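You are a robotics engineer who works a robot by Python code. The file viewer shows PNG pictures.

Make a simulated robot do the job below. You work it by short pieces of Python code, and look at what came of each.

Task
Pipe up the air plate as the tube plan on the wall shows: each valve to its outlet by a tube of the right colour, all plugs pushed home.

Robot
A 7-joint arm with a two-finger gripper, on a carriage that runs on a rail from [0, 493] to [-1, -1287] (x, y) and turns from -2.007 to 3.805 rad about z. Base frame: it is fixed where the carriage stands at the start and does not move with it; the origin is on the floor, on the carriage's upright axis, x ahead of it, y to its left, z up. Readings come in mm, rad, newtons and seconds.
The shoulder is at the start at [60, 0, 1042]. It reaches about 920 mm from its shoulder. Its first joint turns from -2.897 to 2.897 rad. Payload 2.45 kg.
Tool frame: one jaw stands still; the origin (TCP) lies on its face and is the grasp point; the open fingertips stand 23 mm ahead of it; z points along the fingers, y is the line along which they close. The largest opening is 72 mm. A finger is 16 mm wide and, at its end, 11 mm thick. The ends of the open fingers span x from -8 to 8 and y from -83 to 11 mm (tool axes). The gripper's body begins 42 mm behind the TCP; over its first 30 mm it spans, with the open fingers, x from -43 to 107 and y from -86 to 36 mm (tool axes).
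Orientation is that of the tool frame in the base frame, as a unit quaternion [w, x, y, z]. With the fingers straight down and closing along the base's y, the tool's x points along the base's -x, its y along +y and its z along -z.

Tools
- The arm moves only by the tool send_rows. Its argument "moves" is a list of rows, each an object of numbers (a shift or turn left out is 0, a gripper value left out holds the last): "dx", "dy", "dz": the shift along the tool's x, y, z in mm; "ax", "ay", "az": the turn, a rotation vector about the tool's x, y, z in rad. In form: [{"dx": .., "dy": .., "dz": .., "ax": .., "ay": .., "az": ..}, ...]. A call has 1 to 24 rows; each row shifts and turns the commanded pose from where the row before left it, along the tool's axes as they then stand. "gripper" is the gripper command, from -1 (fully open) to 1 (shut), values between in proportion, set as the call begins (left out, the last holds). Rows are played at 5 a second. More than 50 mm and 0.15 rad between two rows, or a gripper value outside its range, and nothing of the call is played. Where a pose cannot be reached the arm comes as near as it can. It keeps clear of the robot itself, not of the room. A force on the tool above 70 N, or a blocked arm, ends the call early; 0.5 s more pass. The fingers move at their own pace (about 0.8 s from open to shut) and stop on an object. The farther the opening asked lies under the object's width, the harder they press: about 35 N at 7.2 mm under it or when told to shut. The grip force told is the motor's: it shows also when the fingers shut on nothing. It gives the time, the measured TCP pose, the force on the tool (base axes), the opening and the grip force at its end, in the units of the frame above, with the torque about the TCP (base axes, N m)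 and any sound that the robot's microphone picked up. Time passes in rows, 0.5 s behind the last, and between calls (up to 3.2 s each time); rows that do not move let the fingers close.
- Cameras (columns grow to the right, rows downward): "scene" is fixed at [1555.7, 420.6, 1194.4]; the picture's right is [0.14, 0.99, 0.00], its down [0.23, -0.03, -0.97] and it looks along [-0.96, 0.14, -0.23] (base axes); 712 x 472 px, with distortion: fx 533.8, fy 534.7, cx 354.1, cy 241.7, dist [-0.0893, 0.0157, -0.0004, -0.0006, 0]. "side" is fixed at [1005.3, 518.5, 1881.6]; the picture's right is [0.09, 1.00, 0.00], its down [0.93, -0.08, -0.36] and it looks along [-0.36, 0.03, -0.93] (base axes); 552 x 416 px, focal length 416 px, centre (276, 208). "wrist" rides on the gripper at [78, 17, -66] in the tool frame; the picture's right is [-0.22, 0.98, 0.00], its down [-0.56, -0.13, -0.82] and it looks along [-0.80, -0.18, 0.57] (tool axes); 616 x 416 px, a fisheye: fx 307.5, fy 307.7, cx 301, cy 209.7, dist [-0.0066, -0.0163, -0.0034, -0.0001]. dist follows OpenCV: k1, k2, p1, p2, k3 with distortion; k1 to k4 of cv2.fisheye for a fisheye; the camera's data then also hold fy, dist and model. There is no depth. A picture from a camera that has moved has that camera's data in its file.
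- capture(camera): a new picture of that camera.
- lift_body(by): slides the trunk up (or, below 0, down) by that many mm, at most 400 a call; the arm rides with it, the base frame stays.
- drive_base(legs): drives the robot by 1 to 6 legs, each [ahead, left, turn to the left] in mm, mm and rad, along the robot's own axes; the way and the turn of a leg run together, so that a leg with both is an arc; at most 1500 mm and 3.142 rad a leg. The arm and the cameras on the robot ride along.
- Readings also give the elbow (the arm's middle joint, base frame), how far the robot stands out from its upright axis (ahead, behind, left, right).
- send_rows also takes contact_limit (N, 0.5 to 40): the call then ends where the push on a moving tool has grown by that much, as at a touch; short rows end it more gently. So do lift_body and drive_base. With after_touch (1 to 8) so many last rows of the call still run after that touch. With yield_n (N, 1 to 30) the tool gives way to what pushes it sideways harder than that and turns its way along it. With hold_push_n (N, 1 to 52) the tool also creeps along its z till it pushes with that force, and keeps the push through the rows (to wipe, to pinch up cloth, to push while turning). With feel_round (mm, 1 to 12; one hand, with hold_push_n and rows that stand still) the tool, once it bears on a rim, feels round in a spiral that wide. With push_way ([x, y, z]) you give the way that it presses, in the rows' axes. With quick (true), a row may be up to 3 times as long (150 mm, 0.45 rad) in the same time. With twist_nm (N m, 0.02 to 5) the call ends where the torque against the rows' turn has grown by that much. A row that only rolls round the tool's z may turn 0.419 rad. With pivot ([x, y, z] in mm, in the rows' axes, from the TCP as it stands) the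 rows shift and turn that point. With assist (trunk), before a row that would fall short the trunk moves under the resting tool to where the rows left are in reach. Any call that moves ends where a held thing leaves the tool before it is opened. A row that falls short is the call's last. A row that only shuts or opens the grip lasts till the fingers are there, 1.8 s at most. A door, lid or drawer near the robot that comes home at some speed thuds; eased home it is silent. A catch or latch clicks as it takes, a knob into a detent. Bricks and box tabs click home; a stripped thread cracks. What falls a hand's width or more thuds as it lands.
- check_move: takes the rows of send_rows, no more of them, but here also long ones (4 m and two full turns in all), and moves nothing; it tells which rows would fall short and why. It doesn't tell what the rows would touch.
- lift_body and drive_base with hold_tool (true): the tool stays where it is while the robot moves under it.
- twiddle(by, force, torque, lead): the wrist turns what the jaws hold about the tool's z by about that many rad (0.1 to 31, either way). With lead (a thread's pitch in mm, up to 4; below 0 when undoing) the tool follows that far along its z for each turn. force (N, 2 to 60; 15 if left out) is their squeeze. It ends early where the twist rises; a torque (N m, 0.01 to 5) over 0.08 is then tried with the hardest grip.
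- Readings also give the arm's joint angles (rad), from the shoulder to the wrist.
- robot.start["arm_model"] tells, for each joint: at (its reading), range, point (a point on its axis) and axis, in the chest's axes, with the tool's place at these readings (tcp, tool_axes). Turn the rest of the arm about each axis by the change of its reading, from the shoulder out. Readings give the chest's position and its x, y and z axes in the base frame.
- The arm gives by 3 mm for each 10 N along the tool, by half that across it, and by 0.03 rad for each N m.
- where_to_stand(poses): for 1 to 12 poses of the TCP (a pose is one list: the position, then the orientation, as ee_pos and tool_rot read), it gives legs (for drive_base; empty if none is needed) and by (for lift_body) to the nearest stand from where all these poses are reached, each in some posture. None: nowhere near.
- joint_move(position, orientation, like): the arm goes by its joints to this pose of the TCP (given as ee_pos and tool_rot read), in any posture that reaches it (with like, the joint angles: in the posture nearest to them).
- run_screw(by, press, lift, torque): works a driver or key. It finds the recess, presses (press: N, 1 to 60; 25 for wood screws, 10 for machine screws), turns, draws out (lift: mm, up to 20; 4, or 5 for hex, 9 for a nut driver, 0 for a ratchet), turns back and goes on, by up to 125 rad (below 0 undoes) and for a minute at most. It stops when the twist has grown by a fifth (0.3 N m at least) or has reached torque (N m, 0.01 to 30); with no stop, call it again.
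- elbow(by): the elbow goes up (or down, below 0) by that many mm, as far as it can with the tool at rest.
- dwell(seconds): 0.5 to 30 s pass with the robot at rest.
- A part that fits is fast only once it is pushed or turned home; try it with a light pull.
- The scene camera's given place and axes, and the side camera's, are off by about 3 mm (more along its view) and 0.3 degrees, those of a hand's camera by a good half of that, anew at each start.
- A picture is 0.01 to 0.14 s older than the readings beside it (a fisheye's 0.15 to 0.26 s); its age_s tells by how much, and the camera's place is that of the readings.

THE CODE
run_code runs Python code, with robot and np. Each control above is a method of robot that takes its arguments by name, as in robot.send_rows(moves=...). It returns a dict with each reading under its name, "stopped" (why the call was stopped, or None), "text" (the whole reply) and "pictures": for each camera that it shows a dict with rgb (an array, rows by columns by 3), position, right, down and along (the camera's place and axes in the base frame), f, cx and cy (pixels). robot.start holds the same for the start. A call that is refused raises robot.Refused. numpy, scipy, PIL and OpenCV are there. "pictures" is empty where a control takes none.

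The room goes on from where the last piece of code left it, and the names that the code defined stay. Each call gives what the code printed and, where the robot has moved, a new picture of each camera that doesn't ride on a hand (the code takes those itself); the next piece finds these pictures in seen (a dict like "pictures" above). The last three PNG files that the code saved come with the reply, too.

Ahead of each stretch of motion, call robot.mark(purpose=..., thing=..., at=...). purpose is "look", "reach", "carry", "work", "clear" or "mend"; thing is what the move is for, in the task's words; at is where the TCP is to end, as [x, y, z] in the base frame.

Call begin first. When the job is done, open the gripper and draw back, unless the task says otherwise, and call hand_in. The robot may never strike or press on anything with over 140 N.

Request:
begin()

```text
The code runs in /workdir/runs/start0.
clock: 0.0
ee_pos: [394.3, 76.7, 1105.5]
tool_rot: [0.0, 0.0, 1.0, 0.0]
wrist_force: [0.3, -0.2, 0.7]
ft_torque: [-0.01, 0.03, -0.03]
gripper_width: 71.9
finger_force: 0.1
joint angles: [-0.386, 0.049, -0.169, 2.149, -0.29, 1.107, -0.087]
elbow: [117.6, 17.6, 1445.5]
trunk travel left (down, up): [-525.0, 65.0]
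robot x, y, heading: [-0.1, -0.3, 0.0]
stands out: [449.0, 228.0, 703.0, 1497.0]
chest position: [0.7, -0.4, 1041.7]
chest axes: [[1.0, 0.0, 0.0], [0.0, 1.0, 0.0], [0.0, 0.0, 1.0]]
at 0 s; pictures: scene, side
```

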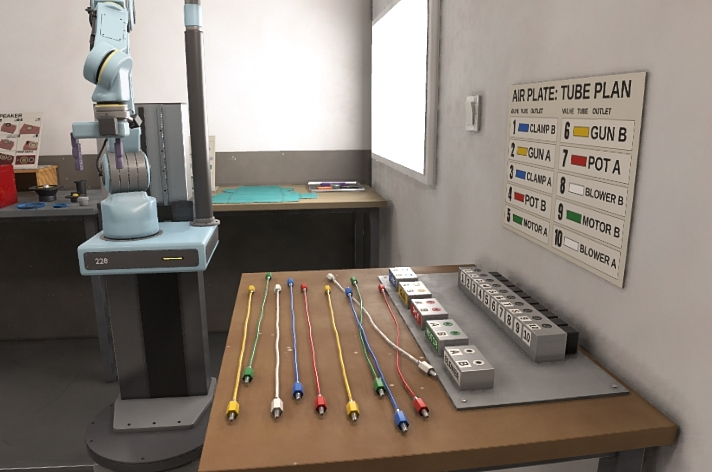

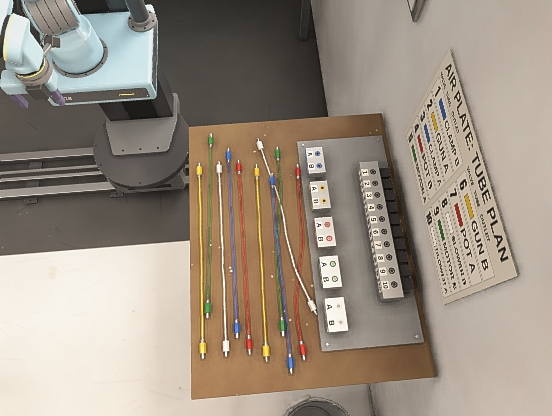

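```python
from PIL import Image
import cv2, json
print({k:v for k,v in robot.start.items() if k not in ('pictures','text')})
for k,p in robot.start['pictures'].items():
    print(k,{a:b for a,b in p.items() if a!='rgb'})
def save(a,name,s=1,box=None):
    if box is not None: a=a[box[1]:box[3],box[0]:box[2]]
    im=Image.fromarray(a)
    if s!=1: im=im.resize((int(im.width*s),int(im.height*s)),Image.BICUBIC)
    im.save(name)
sc=robot.start['pictures']['scene']; sd=robot.start['pictures']['side']
save(sc['rgb'],'a.png',4,(480,50,680,300))
save(sc['rgb'],'b.png',3,(190,240,690,472))
save(sd['rgb'],'c.png',4,(180,100,450,410))
```

```text
{'stopped': None, 'clock': 0.0, 'ee_pos': [394.3, 76.7, 1105.5], 'tool_rot': [0.0, 0.0, 1.0, 0.0], 'wrist_force': [0.3, -0.2, 0.7], 'ft_torque': [-0.01, 0.03, -0.03], 'gripper_width': 71.9, 'finger_force': 0.1, 'joint angles': [-0.386, 0.049, -0.169, 2.149, -0.29, 1.107, -0.087], 'elbow': [117.6, 17.6, 1445.5], 'trunk travel left (down, up)': [-525.0, 65.0], 'robot x, y, heading': [-0.1, -0.3, 0.0], 'stands out': [449.0, 228.0, 703.0, 1497.0], 'chest position': [0.7, -0.4, 1041.7], 'chest axes': [[1.0, 0.0, 0.0], [0.0, 1.0, 0.0], [0.0, 0.0, 1.0]], 'arm_model': {'at': [-0.38624, 0.04835, -0.16895, 2.1485, -0.28955, 1.10724, -0.08779], 'range': [[-2.86234, 2.86234], [-1.46608, 2.05949], [-2.56563, 2.56563], [0.03491, 2.56563], [-2.86234, 2.86234], [-2.86234, 2.86234], [-3.00197, 3.00197]], 'point': [[60.0, 0.0, -168.4], [60.0, 0.0, 0.0], [65.4, 2.2, 121.6], [115.5, 15.6, 403.6], [219.5, 38.4, 373.9], [394.2, 75.9, 244.9], [394.2, 76.0, 174.9]], 'axis': [[0.0, 0.0, -1.0], [-0.3768, 0.9263, 0.0], [0.0448, 0.0182, 0.9988], [-0.2159, 0.9764, -0.0081], [0.7926, 0.1704, -0.5854], [0.0764, 0.8627, -0.5], [0.0, 0.0003, -1.0]], 'slides': [False, False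, False, False, False, False, False], 'tcp': [394.2, 76.0, 63.3], 'tool_axes': [[-1.0, 0.0004, 0.0], [0.0004, 1.0, 0.0003], [0.0, 0.0003, -1.0]]}}
scene {'position': array([1555.7,  420.6, 1194.4]), 'right': array([0.14  , 0.9902, 0.    ]), 'down': array([ 0.2302, -0.0325, -0.9726]), 'along': array([-0.963 ,  0.1362, -0.2325]), 'f': 533.8, 'cx': 354.1, 'cy': 241.7, 'fy': 534.7, 'dist': array([-0.0893,  0.0157, -0.0004, -0.0006,  0.    ]), 'model': 'radial', 'age_s': 0.024}
wrist {'position': array([ 316.2,   94.8, 1171.4]), 'right': array([ 0.219 ,  0.9757, -0.0011]), 'down': array([ 0.5594, -0.1246,  0.8195]), 'along': array([ 0.7995, -0.1802, -0.5731]), 'f': 307.5, 'cx': 301.0, 'cy': 209.7, 'fy': 307.7, 'dist': array([-0.0066, -0.0163, -0.0034, -0.0001]), 'model': 'fisheye', 'age_s': 0.242}
side {'position': array([1005.3,  518.5, 1881.6]), 'right': array([0.0878, 0.9961, 0.    ]), 'down': array([ 0.9279, -0.0818, -0.3638]), 'along': array([-0.3624,  0.0319, -0.9315]), 'f': 415.6, 'cx': 276.0, 'cy': 208.0, 'age_s': 0.025}
at 0 s; pictures: a.png, b.png, c.png
```

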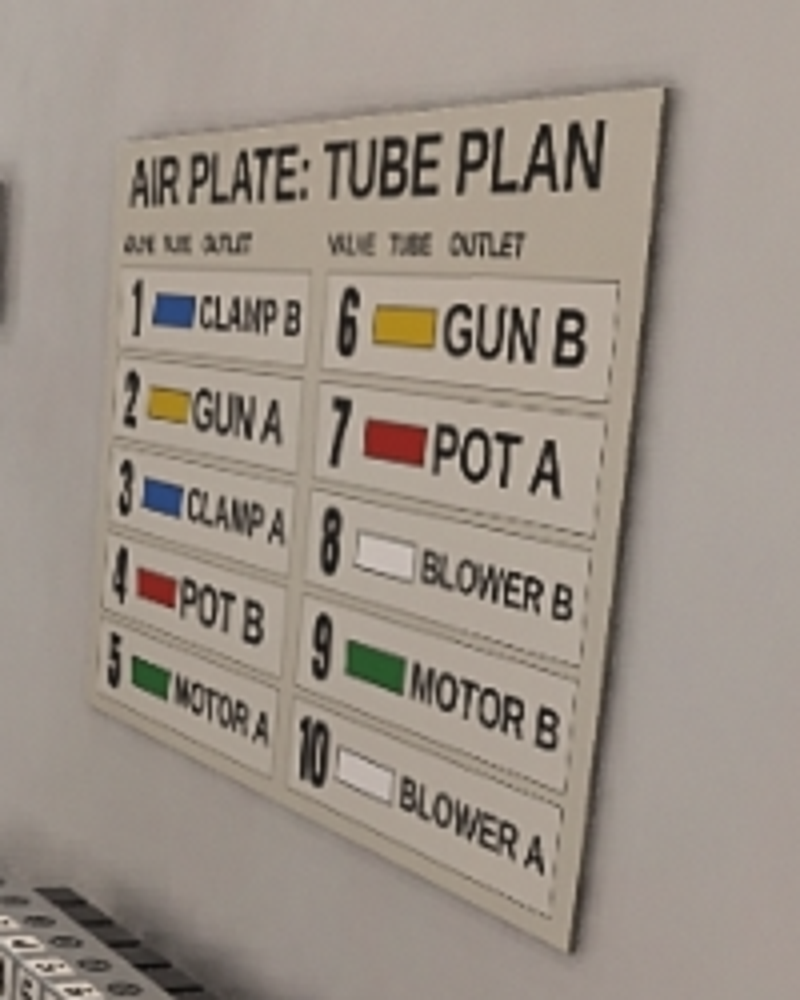

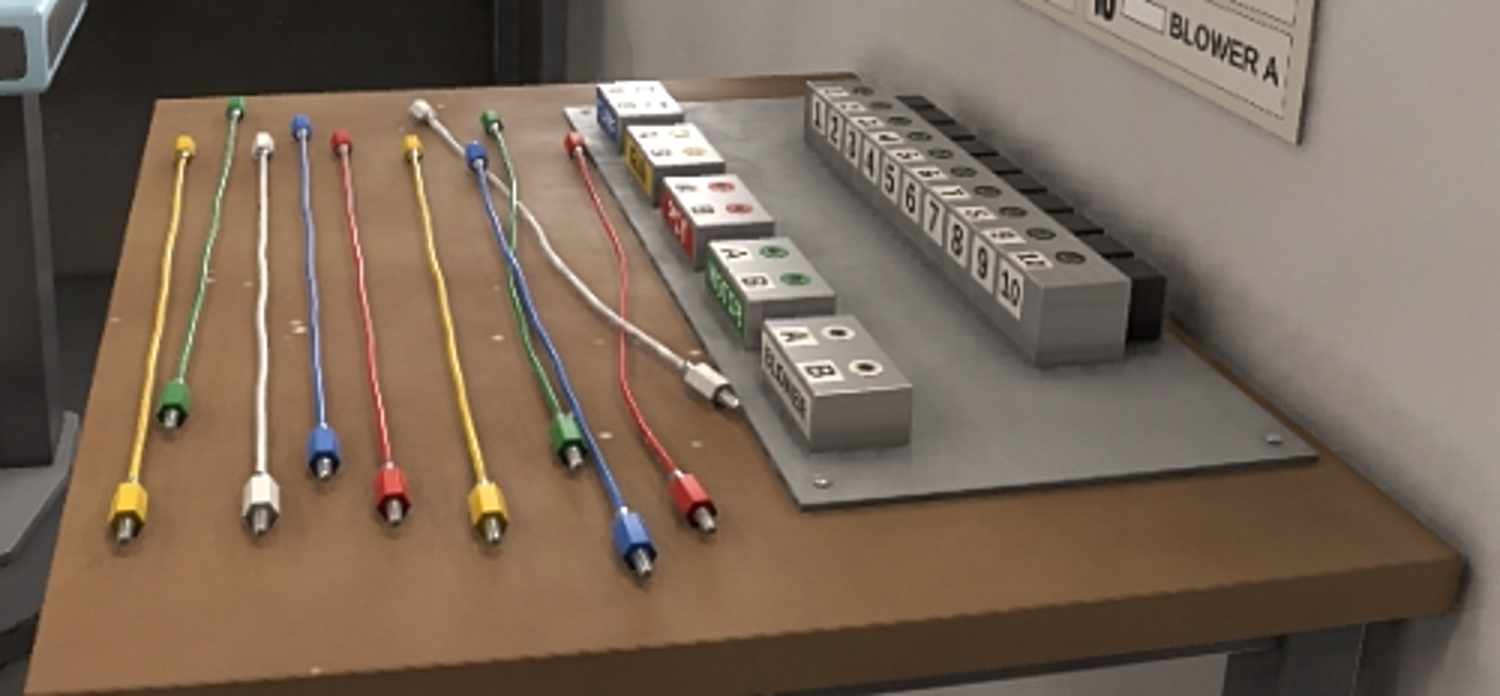

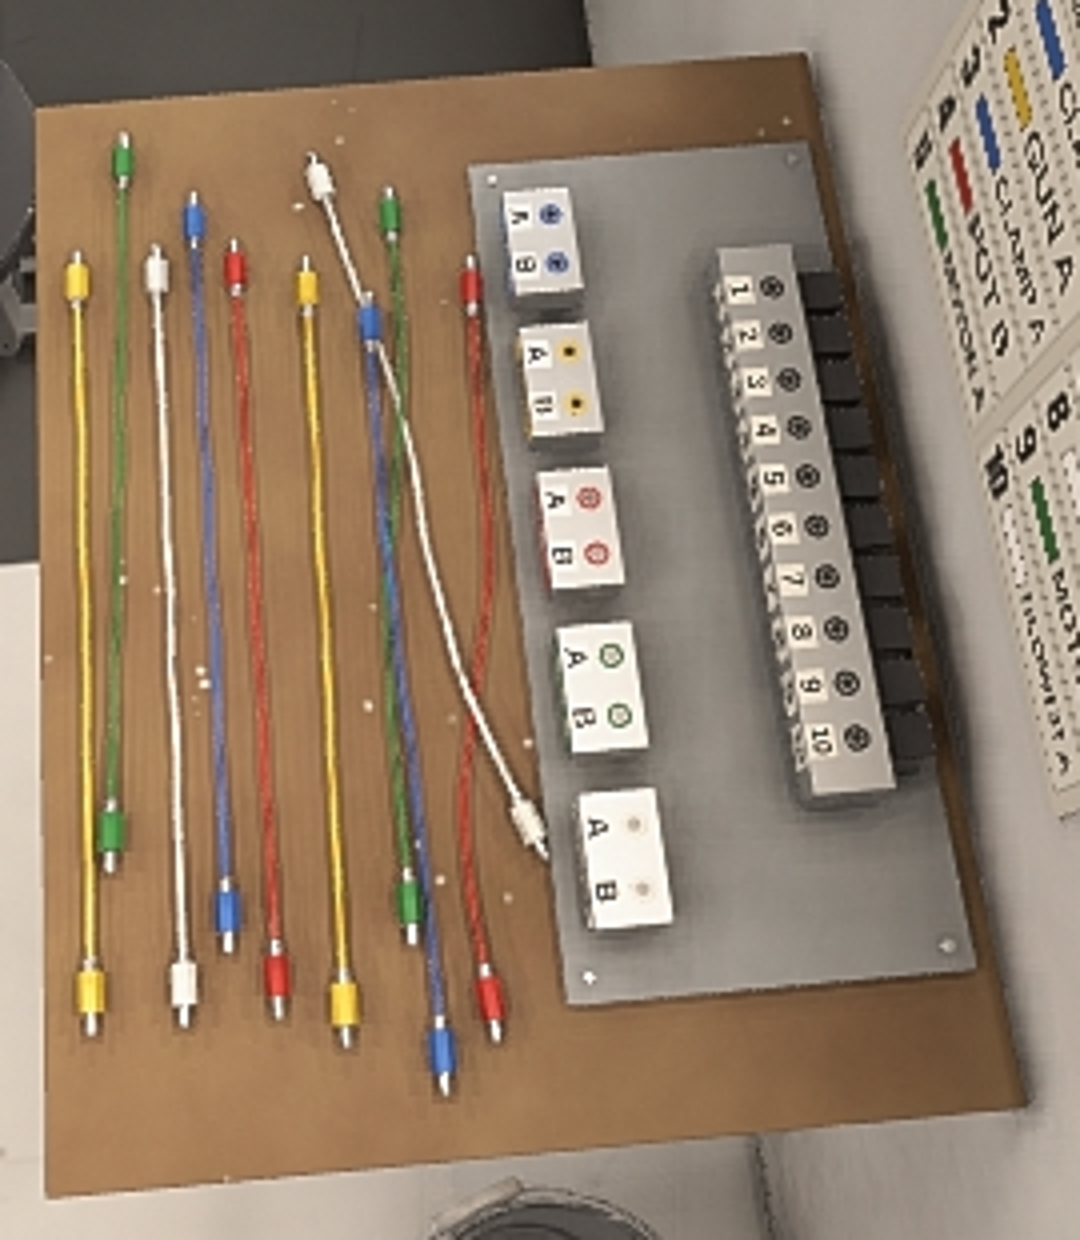

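```python
from scipy.spatial.transform import Rotation as Rot
def ray(c,u,v):
    m=c.get('model',None)
    K=np.array([[c['f'],0,c['cx']],[0,c.get('fy',c['f']),c['cy']],[0,0,1.]])
    p=np.array([[[u,v]]],float)
    if m=='fisheye': x,y=cv2.fisheye.undistortPoints(p,K,np.array(c['dist'],float))[0,0]
    elif m=='radial': x,y=cv2.undistortPoints(p,K,np.array(c['dist'],float))[0,0]
    else: x,y=(u-c['cx'])/c['f'],(v-c['cy'])/c['f']
    d=np.array(c['right'])*x+np.array(c['down'])*y+np.array(c['along'])
    return np.array(c['position'],float),d/np.linalg.norm(d)
def proj(c,P):
    P=np.atleast_2d(np.array(P,float))-c['position']
    Q=np.stack([P@c['right'],P@c['down'],P@c['along']],1)
    m=c.get('model',None)
    K=np.array([[c['f'],0,c['cx']],[0,c.get('fy',c['f']),c['cy']],[0,0,1.]])
    if m=='fisheye':
        r=np.hypot(Q[:,0],Q[:,1]); th=np.arctan2(r,Q[:,2]); k=c['dist']
        td=th*(1+k[0]*th**2+k[1]*th**4+k[2]*th**6+k[3]*th**8)
        o=np.stack([K[0,0]*td*Q[:,0]/np.maximum(r,1e-9)+K[0,2],K[1,1]*td*Q[:,1]/np.maximum(r,1e-9)+K[1,2]],1)
    elif m=='radial': o=cv2.projectPoints(Q,np.zeros(3),np.zeros(3),K,np.array(c['dist'],float))[0][:,0]
    else: o=Q[:,:2]/Q[:,2:]*c['f']+[c['cx'],c['cy']]
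    return o
def tri(*obs):
    A=np.zeros((3,3));b=np.zeros(3);rs=[]
    for c,u,v in obs:
        o,d=ray(c,u,v);M=np.eye(3)-np.outer(d,d);A+=M;b+=M@o;rs.append((o,M))
    P=np.linalg.solve(A,b)
    return P,[round(float(np.linalg.norm(M@(P-o))),2) for o,M in rs]
def onz(c,u,v,z):
    o,d=ray(c,u,v);return o+d*(z-o[2])/d[2]
np.set_printoptions(precision=1,suppress=True,linewidth=160)
B=lambda x,y:(sc,190+(x+.5)/3-.5,240+(y+.5)/3-.5)
C=lambda x,y:(sd,180+(x+.5)/4-.5,100+(y+.5)/4-.5)
pts={'v1':((864,91),(771,287)),'v10':((1070,258),(856,738)),'v5':((940,153),(807,475)),
'blA':((837,332),(634,824)),'blB':((864,367),(643,888)),'moA':((774,251),(610,655)),'moB':((794,278),(620,715)),'poA':((721,186),(588,497)),'poB':((738,208),(596,553)),
'screw1':((822,482),(589,977)),'screw2':((1273,438),(947,944)),'tabcorner':((1462,556),(1028,1101)),'tab2':((156,100),(36,108)),'tab3':((858,73),(806,53)),
'y1n':((129,500),(90,995)),'y1f':((185,146),(77,282)),'g1n':((174,399),(110,832)),'g1f':((236,106),(122,162)),'w1n':((261,494),(183,983)),'bl2n':((632,535),(441,1050)),'r2n':((691,495),(489,993)),'r2f':((574,142),(470,287))}
for k,(b,c) in pts.items(): print(k,*tri(B(*b),C(*c)))
save(robot.start['pictures']['wrist']['rgb'],'a.png',2)
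```

```text
v1 [533.2 823.3 877.8] [3.46, 3.46]
v10 [837.6 822.  876.4] [2.71, 2.71]
v5 [667.7 822.8 877.1] [2.77, 2.77]
blA [874.4 682.7 862.3] [2.33, 2.33]
blB [911.9 682.6 861.9] [2.13, 2.13]
moA [770.1 683.3 862.4] [3.12, 3.12]
moB [807.9 683.2 862.5] [2.08, 2.08]
poA [665.1 683.3 862.5] [3.06, 3.06]
poB [703.1 683.1 862.4] [2.75, 2.75]
screw1 [957.8 647.8 831.8] [2.39, 2.39]
screw2 [958.6 866.3 832.8] [2.92, 2.92]
tabcorner [1049.8  897.7  823.1] [2.23, 2.23]
tab2 [316.7 323.2 828.2] [2.41, 2.41]
tab3 [320.2 899.7 827.8] [5.39, 5.39]
y1n [941.4 350.1 838.2] [2.58, 2.58]
y1f [467.6 352.6 838.5] [3.0, 3.0]
g1n [846.7 364.2 835.9] [2.54, 2.54]
g1f [373.9 386.8 838. ] [3.04, 3.04]
w1n [939.4 405.3 836. ] [2.59, 2.59]
bl2n [990.8 555.1 834.8] [2.51, 2.51]
r2n [961.6 587.3 833.3] [2.84, 2.84]
r2f [495.6 625.4 838. ] [2.79, 2.79]
at 0 s; pictures: a.png
```

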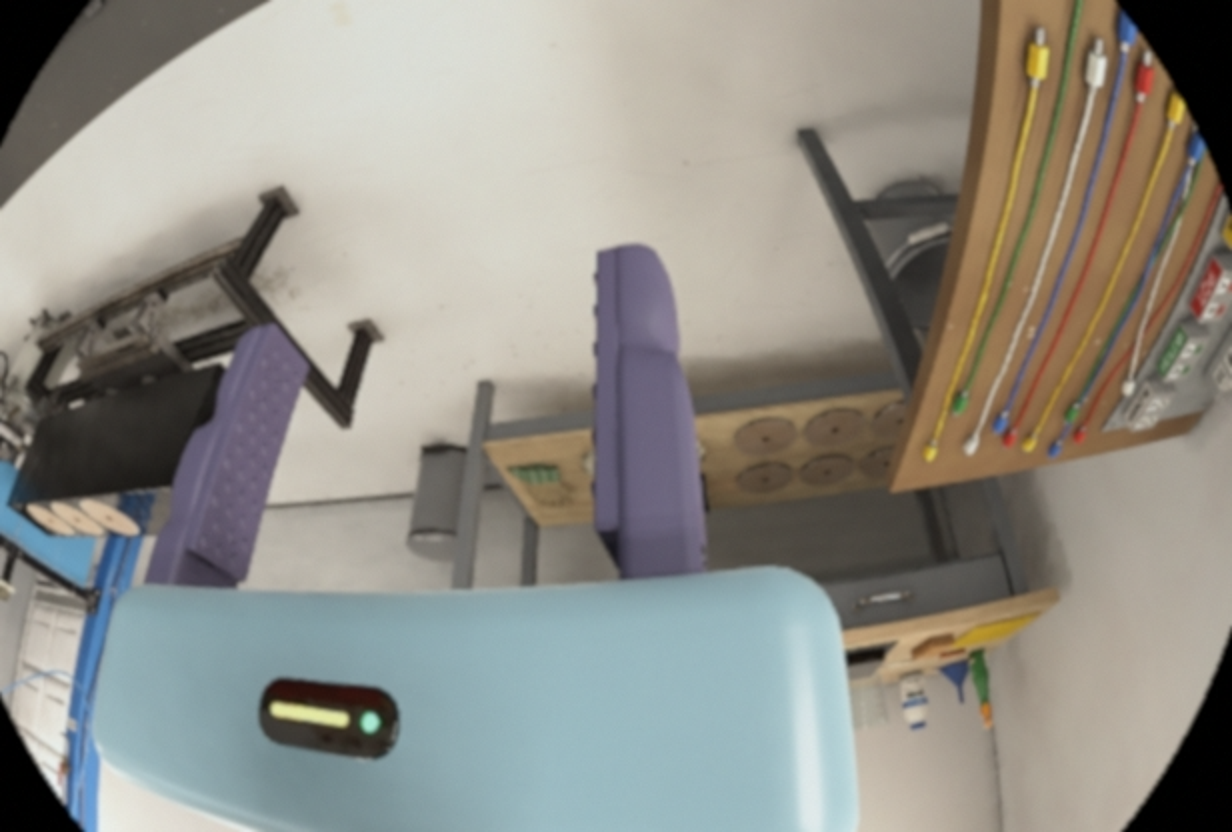

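```python
def stack(cam,n=8):
    acc=None
    for i in range(n):
        p=robot.capture(camera=cam)['pictures'][cam]
        acc=p['rgb'].astype(float) if acc is None else acc+p['rgb']
    p=dict(p);p['rgb']=(acc/n).round().astype(np.uint8);return p
sc0=stack('scene');sd0=stack('side');w0=stack('wrist',4)
save(sc0['rgb'],'a.png',5,(40,0,240,290))
save(sd0['rgb'],'b.png',6,(0,0,200,200))
save(sc0['rgb'],'c.png',6,(215,345,455,445))
r=robot.capture(camera='side');print(r['text'])
```

```text
taken
at 0 s; pictures: a.png, b.png, c.png
```

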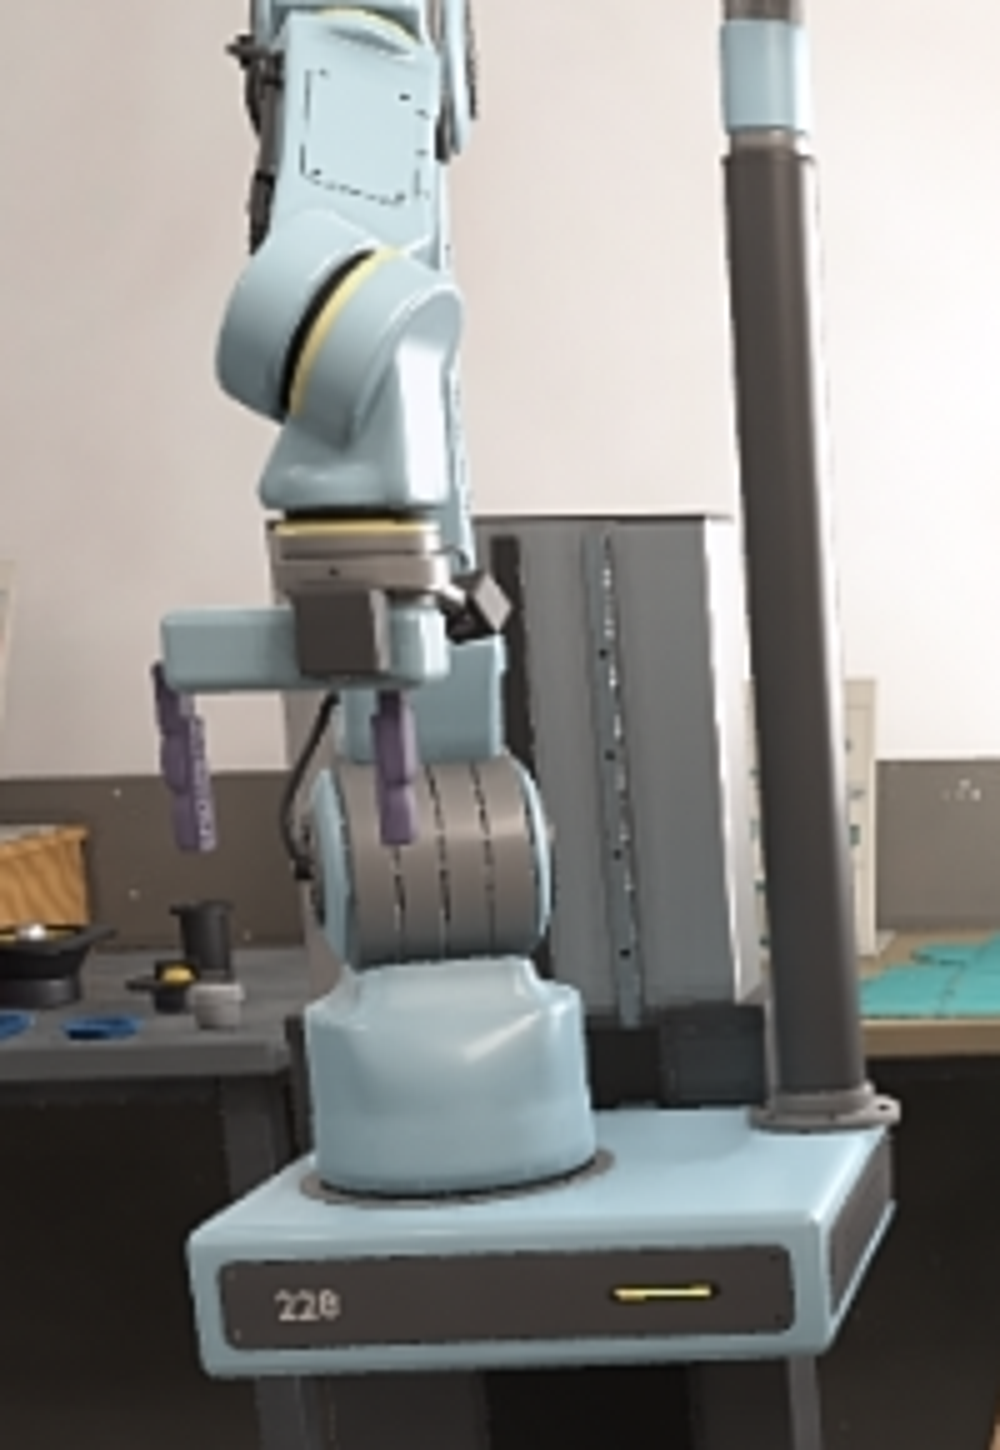

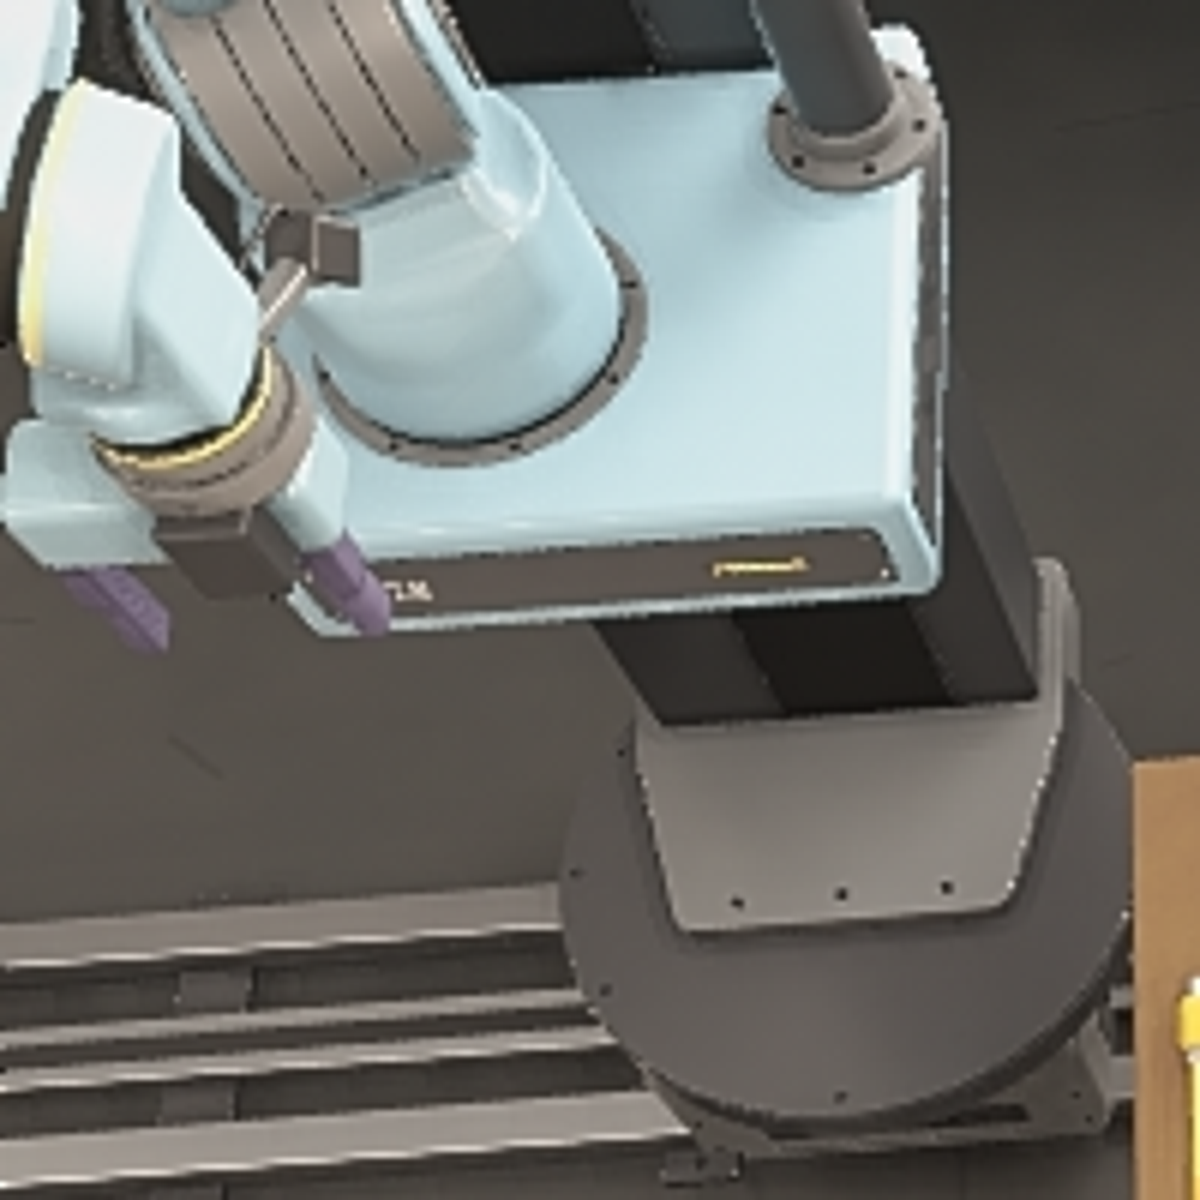

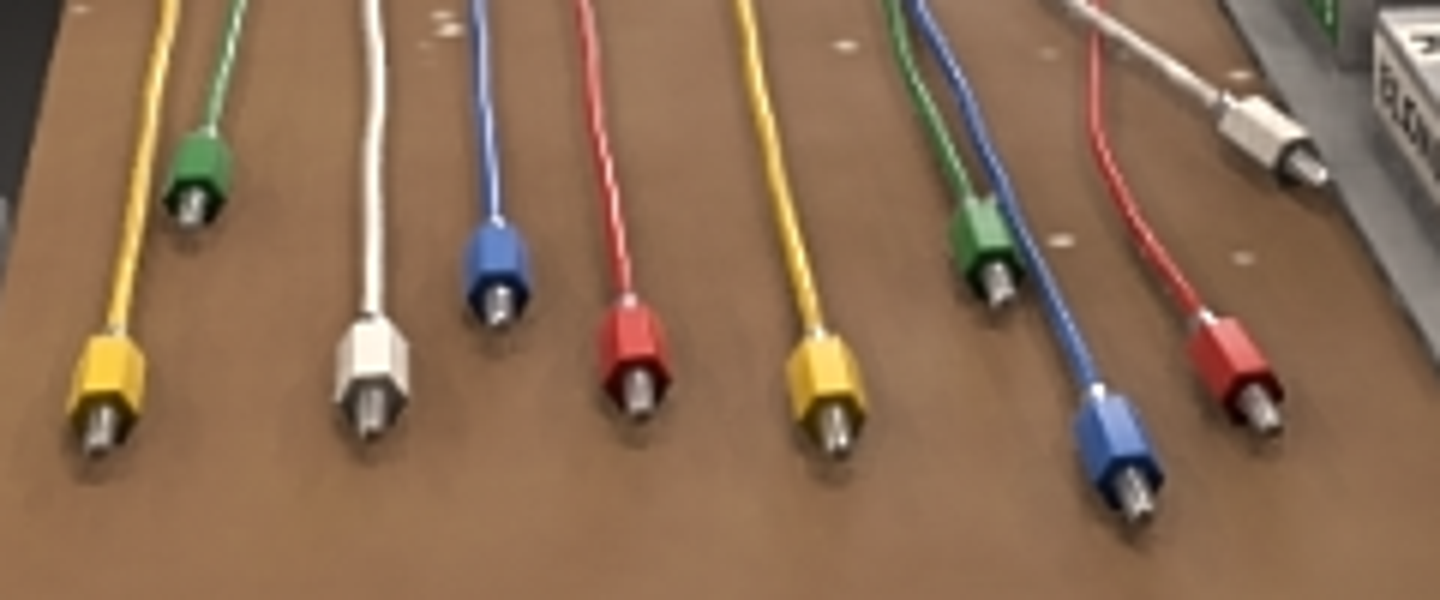

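```python
A_=lambda x,y:(sc,40+(x+.5)/5-.5,(y+.5)/5-.5)
B_=lambda x,y:(sd,(x+.5)/6-.5,(y+.5)/6-.5)
print('platform front left top',tri(A_(815,1225),B_(897,500)))
print('platform front left bottom',tri(A_(828,1358),B_(935,590)))
print('pole',tri(A_(820,1105),B_(850,130)))
print('cam cube',tri(A_(480,605),B_(315,248)))
print('fixed tip',tri(A_(398,843),B_(372,628)))
print('moving tip',tri(A_(198,850),B_(152,648)))
am=robot.start['arm_model']
Q0=np.array(am['at']);PT=np.array(am['point']);AX=np.array(am['axis']);AX/=np.linalg.norm(AX,axis=1)[:,None]
RG=np.array(am['range']);T0=np.array(am['tcp']);R0=np.array(am['tool_axes']).T
U,_,V=np.linalg.svd(R0);R0=U@V
def rod(a,t):
    K=np.array([[0,-a[2],a[1]],[a[2],0,-a[0]],[-a[1],a[0],0]]);return np.eye(3)+np.sin(t)*K+(1-np.cos(t))*K@K
def fk(q,full=False):
    R=np.eye(3);t=np.zeros(3);ps=[];ax=[]
    for i in range(7):
        ps.append(R@PT[i]+t);ax.append(R@AX[i])
        Ri=rod(AX[i],q[i]-Q0[i]);t=t+R@(PT[i]-Ri@PT[i]);R=R@Ri
    if full: return R@T0+t,R@R0,np.array(ps),np.array(ax)
    return R@T0+t,R@R0
for e in [0.035,0.1,0.2,0.3,0.4,0.5,0.6,0.8]:
    q=Q0.copy();q[3]=e;_,_,ps,_=fk(q,True);print(e,np.linalg.norm(ps[5]-ps[1]))
def Rtool(head,pitch,camup):
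    # head: heading of fingers (deg), pitch: deg below horizontal; camup: tool x has an upward part
    h=np.radians(head);p=np.radians(pitch)
    z=np.array([np.cos(h)*np.cos(p),np.sin(h)*np.cos(p),-np.sin(p)])
    x=np.array([np.cos(h)*np.sin(p),np.sin(h)*np.sin(p),np.cos(p)])*(1 if camup else -1)
    return np.stack([x,np.cross(z,x),z],1)
def quat(R):
    x,y,z,w=Rot.from_matrix(R).as_quat();return [float(w),float(x),float(y),float(z)]
def q2R(q): return Rot.from_quat([q[1],q[2],q[3],q[0]]).as_matrix()
for a in [42,45,48,50,55]:
  for hd in [12,30]:
    R=Rtool(hd,90-a,False);P=np.array([912,683,876])-R@np.array([0,-7,20])
    print(a,hd,robot.where_to_stand(poses=[list(map(float,P))+quat(R)])['text'])
```

```text
platform front left top (array([181.9, 216.3, 868.8]), [2.87, 2.87])
platform front left bottom (array([183.3, 217.2, 797.7]), [4.15, 4.15])
pole (array([-37.9, 192.3, 889.5]), [2.22, 2.22])
cam cube (array([ 312.6,  105.2, 1186.3]), [4.04, 4.04])
fixed tip (array([ 403.6,   87.6, 1090.4]), [3.18, 3.18])
moving tip (array([ 404.9,    6. , 1089.8]), [3.43, 3.43])
0.035 731.2124004133552
0.1 732.9071066088326
0.2 734.0211567805989
0.3 733.3230915876702
0.4 730.814720409144
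0.5 726.5025469677304
0.6 720.3977595083503
0.8 702.8784131111462
42 12 legs: None
by: None
42 30 legs: None
by: None
45 12 legs: None
by: None
45 30 legs: None
by: None
48 12 legs: None
by: None
48 30 legs: None
by: None
50 12 legs: None
by: None
50 30 legs: None
by: None
55 12 legs: None
by: None
55 30 legs: None
by: None
at 0 s; pictures: scene, side
```

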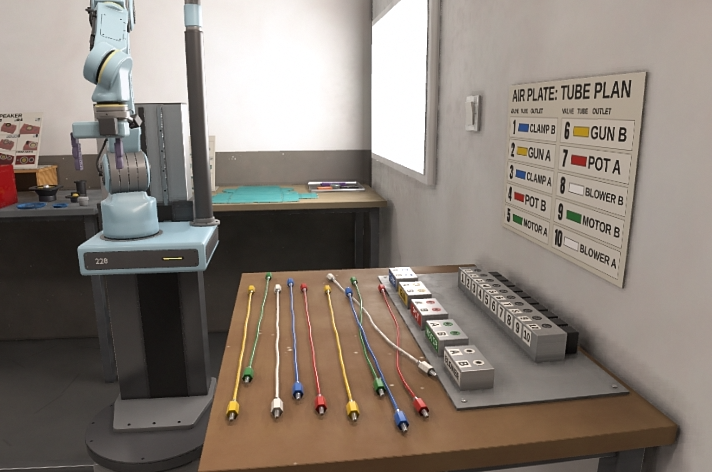

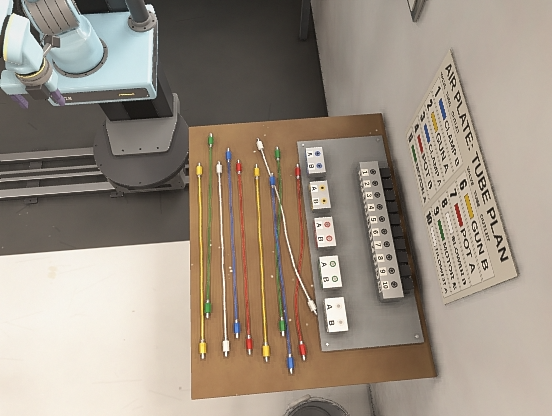

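```python
for a,cu in [(42,False),(55,False),(55,True),(65,True),(80,True)]:
  for x in [700,770,808,850,874,895,912]:
    R=Rtool(12,90-a,cu);P=np.array([x,683,876])-R@np.array([0,-7,20])
    W=P-R[:,2]*181.6
    r=robot.where_to_stand(poses=[list(map(float,P))+quat(R)])
    print(a,cu,x,'wrist dist',round(np.hypot(W[0],W[1]-493)-60),r['text'].replace('\n',' '))
```

```text
42 False 700 wrist dist 531 legs: [[0.2, 374.5, 0.0]] by: 0.0
42 False 770 wrist dist 599 legs: [[0.2, 490.7, 0.0]] by: 0.0
42 False 808 wrist dist 635 legs: [[0.2, 490.7, 0.0]] by: 0.0
42 False 850 wrist dist 676 legs: [[0.2, 490.7, 0.0]] by: 0.0
42 False 874 wrist dist 700 legs: None by: None
42 False 895 wrist dist 720 legs: None by: None
42 False 912 wrist dist 737 legs: None by: None
55 False 700 wrist dist 501 legs: [[0.2, 374.5, 0.0]] by: 0.0
55 False 770 wrist dist 568 legs: [[0.2, 449.5, 0.0]] by: 0.0
55 False 808 wrist dist 605 legs: [[0.2, 490.7, 0.0]] by: 0.0
55 False 850 wrist dist 646 legs: [[0.2, 490.7, 0.0]] by: 0.0
55 False 874 wrist dist 669 legs: [[0.2, 490.7, 0.0]] by: 0.0
55 False 895 wrist dist 690 legs: [[0.2, 490.7, 0.0]] by: 0.0
55 False 912 wrist dist 706 legs: None by: None
55 True 700 wrist dist 500 legs: [[0.1, 299.5, 0.0]] by: 0.0
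55 True 770 wrist dist 568 legs: [[0.2, 449.5, 0.0]] by: 0.0
55 True 808 wrist dist 605 legs: [[0.2, 490.7, 0.0]] by: 0.0
55 True 850 wrist dist 646 legs: [[0.2, 490.7, 0.0]] by: 0.0
55 True 874 wrist dist 669 legs: [[0.2, 490.7, 0.0]] by: 0.0
55 True 895 wrist dist 690 legs: [[0.2, 490.7, 0.0]] by: 0.0
55 True 912 wrist dist 707 legs: None by: None
65 True 700 wrist dist 483 legs: [[0.1, 299.5, 0.0]] by: 0.0
65 True 770 wrist dist 550 legs: [[0.2, 449.5, 0.0]] by: 0.0
65 True 808 wrist dist 587 legs: [[0.2, 490.7, 0.0]] by: 0.0
65 True 850 wrist dist 628 legs: [[0.2, 490.7, 0.0]] by: 0.0
65 True 874 wrist dist 652 legs: [[0.2, 490.7, 0.0]] by: 0.0
65 True 895 wrist dist 672 legs: [[0.2, 490.7, 0.0]] by: 0.0
65 True 912 wrist dist 689 legs: [[0.2, 490.7, 0.0]] by: 0.0
80 True 700 wrist dist 467 legs: [[0.1, 299.5, 0.0]] by: 0.0
80 True 770 wrist dist 534 legs: [[0.2, 374.5, 0.0]] by: -100.0
80 True 808 wrist dist 571 legs: [[0.2, 490.7, 0.0]] by: 0.0
80 True 850 wrist dist 612 legs: [[0.2, 490.7, 0.0]] by: -100.0
80 True 874 wrist dist 636 legs: [[0.2, 490.7, 0.0]] by: -100.0
80 True 895 wrist dist 656 legs: [[0.2, 490.7, 0.0]] by: -100.0
80 True 912 wrist dist 673 legs: [[0.2, 490.7, 0.0]] by: -100.0
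at 0 s; pictures: scene, side
```

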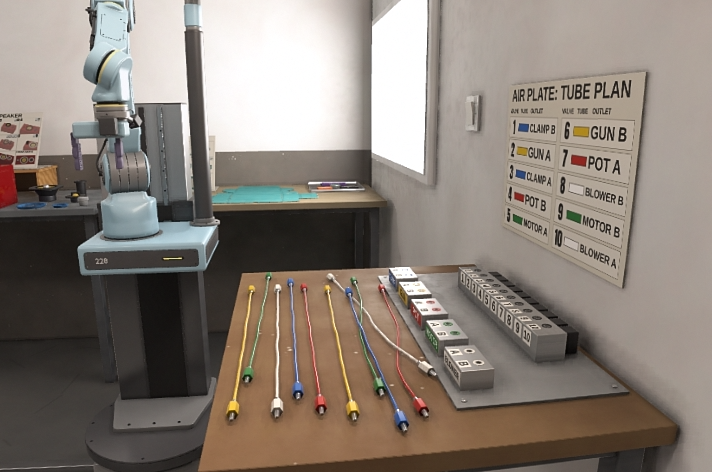

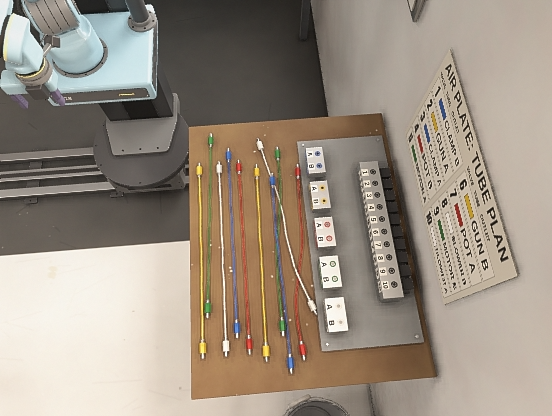

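```python
def rel(P0,R0_,P1,R1):
    d=R0_.T@(P1-P0);a=Rot.from_matrix(R0_.T@R1).as_rotvec()
    return dict(dx=float(d[0]),dy=float(d[1]),dz=float(d[2]),ax=float(a[0]),ay=float(a[1]),az=float(a[2]))
Pc=np.array(robot.start['ee_pos']);Rc=q2R(robot.start['tool_rot'])
for a,cu,x in [(42,False,874),(42,False,895),(42,False,905),(42,False,912),(45,False,912),(50,False,912),(55,False,912),(55,True,912),(60,True,912)]:
    R=Rtool(12,90-a,cu);P=np.array([x,683-493,876])-R@np.array([0,-7,20])
    W=P-R[:,2]*181.6
    Pm=P+np.array([-200,0,100])
    r=robot.check_move(moves=[rel(Pc,Rc,Pm,R),rel(Pm,R,P,R)])
    print(a,cu,x,'wrist dist',round(np.linalg.norm(W-[60,0,1042])),r['text'].replace('\n',' '))
print(r.keys())
```

```text
42 False 874 wrist dist 701 every row is in reach
42 False 895 wrist dist 722 every row is in reach
42 False 905 wrist dist 732 every row is in reach
42 False 912 wrist dist 738 would fall short: row 2 (row 2: the arm is stretched; short by 5.0 mm and 0.0 rad; no clear posture reaches the last pose from here; with assist the robot looks for a place from which the rows are in reach)
45 False 912 wrist dist 731 every row is in reach
50 False 912 wrist dist 720 every row is in reach
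55 False 912 wrist dist 710 every row is in reach
55 True 912 wrist dist 710 every row is in reach
60 True 912 wrist dist 701 every row is in reach
dict_keys(['stopped', 'text', 'every row is in reach', 'pictures'])
at 0 s; pictures: scene, side
```

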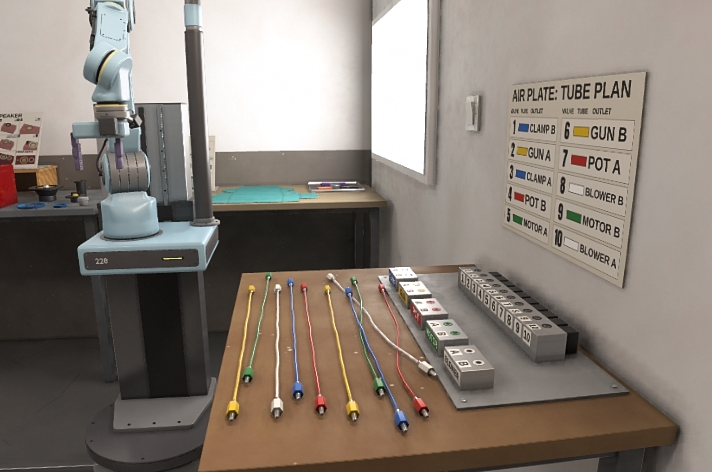

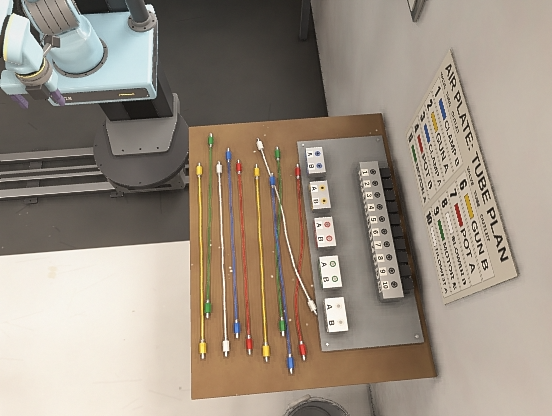

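```python
import time
robot.mark(purpose='reach',thing='tubes on the bench',at=[394,570,1105])
r=robot.drive_base(legs=[[0,493.0,0]])
print(r['text'])
w1=stack('wrist',4);print({a:b for a,b in w1.items() if a!='rgb'})
sc1=stack('scene');sd1=stack('side')
save(w1['rgb'],'a.png',2.5)
```

```text
clock: 3.0
ee_pos: [394.2, 564.8, 1105.6]
tool_rot: [-0.001, 0.002, 1.0, 0.0]
wrist_force: [0.0, 0.1, -0.4]
ft_torque: [0.02, 0.01, -0.02]
gripper_width: 71.9
finger_force: 0.0
joint angles: [-0.386, 0.049, -0.169, 2.149, -0.29, 1.107, -0.087]
elbow: [114.6, 505.7, 1442.7]
trunk travel left (down, up): [-525.0, 65.0]
robot x, y, heading: [-1.7, 488.0, -0.004]
stands out: [449.0, 228.0, 277.0, 1988.0]
chest position: [0.5, 490.6, 1043.0]
chest axes: [[1.0, -0.0045, 0.0], [0.0045, 1.0, -0.0004], [0.0, 0.0004, 1.0]]
{'position': array([ 316.2,  583.5, 1169.8]), 'right': array([ 0.2,  1. , -0. ]), 'down': array([ 0.6, -0.1,  0.8]), 'along': array([ 0.8, -0.2, -0.6]), 'f': 307.5, 'cx': 301.0, 'cy': 209.7, 'fy': 307.7, 'dist': array([-0., -0., -0., -0.]), 'model': 'fisheye', 'age_s': 0.231}
at 3 s; pictures: scene, side, a.png
```

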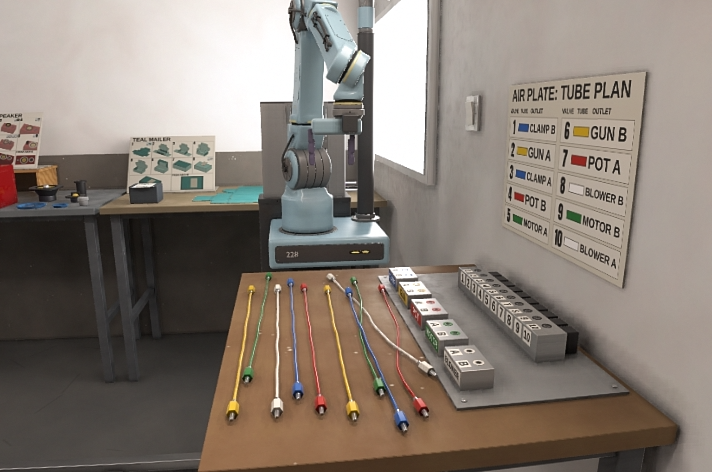

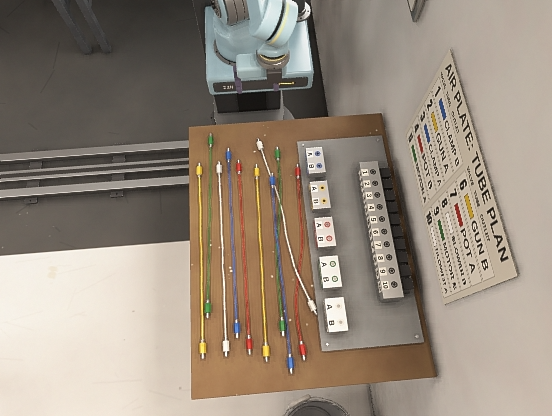

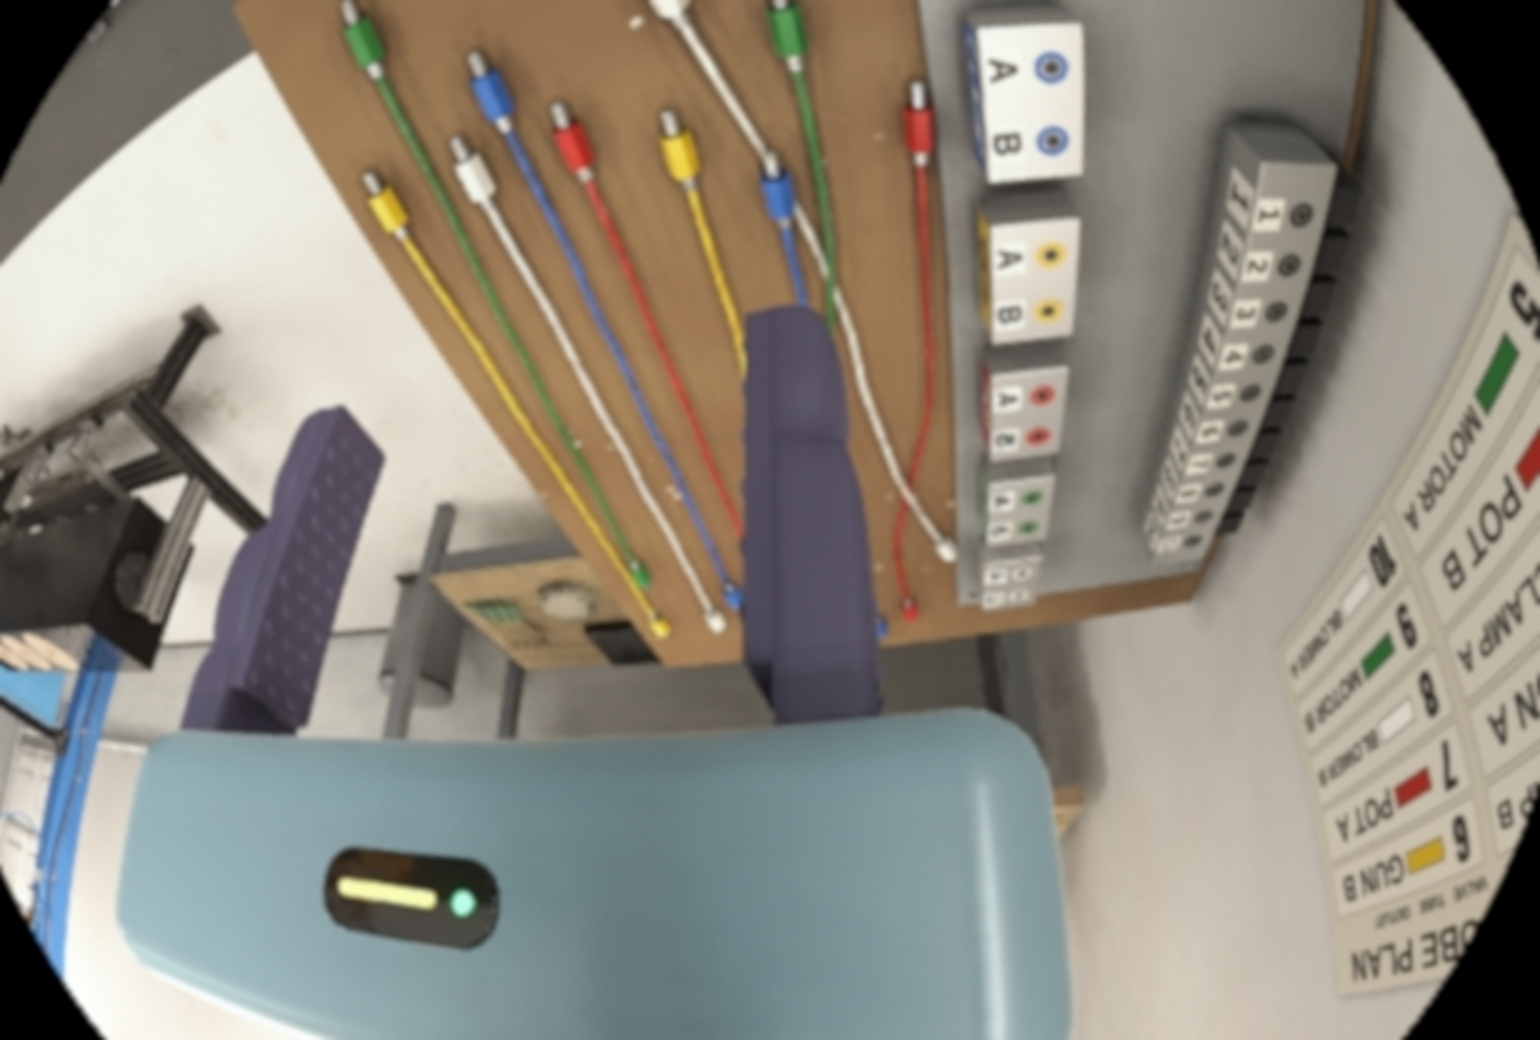

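```python
SN=['V%d'%i for i in range(1,11)]+[b+s for b in ['CL','GU','PO','MO','BL'] for s in 'AB']
S={}
for i in range(10): S['V%d'%(i+1)]=np.array([533.2+33.82*i,822.7,877.])
for j,b in enumerate(['CL','GU','PO','MO','BL']):
    for k,s in enumerate('AB'): S[b+s]=np.array([455.3+104.8*j+38*k,683.,862.3])
def rect(c,P,half=14,res=0.25,ex=(1,0,0),ey=(0,1,0),hy=None):
    hy=hy or half
    a=np.arange(-half,half+1e-6,res);b=np.arange(-hy,hy+1e-6,res)
    X,Y=np.meshgrid(a,b)
    G=P+X.reshape(-1,1)*np.array(ex,float)+Y.reshape(-1,1)*np.array(ey,float)
    uv=proj(c,G).astype(np.float32).reshape(len(b),len(a),2)
    return cv2.remap(c['rgb'],uv[...,0],uv[...,1],cv2.INTER_CUBIC)
rows_=[]
for c in (sc1,sd1,w1):
    for half in (SN[:10],SN[10:]):
        t=[]
        for n in half:
            im=rect(c,S[n],16,0.25).copy();im[64,60:69]=(255,0,255);im[60:69,64]=(255,0,255);t.append(im)
        rows_.append(np.hstack(t))
save(np.vstack(rows_),'a.png')
```

```text
at 3 s; pictures: a.png
```

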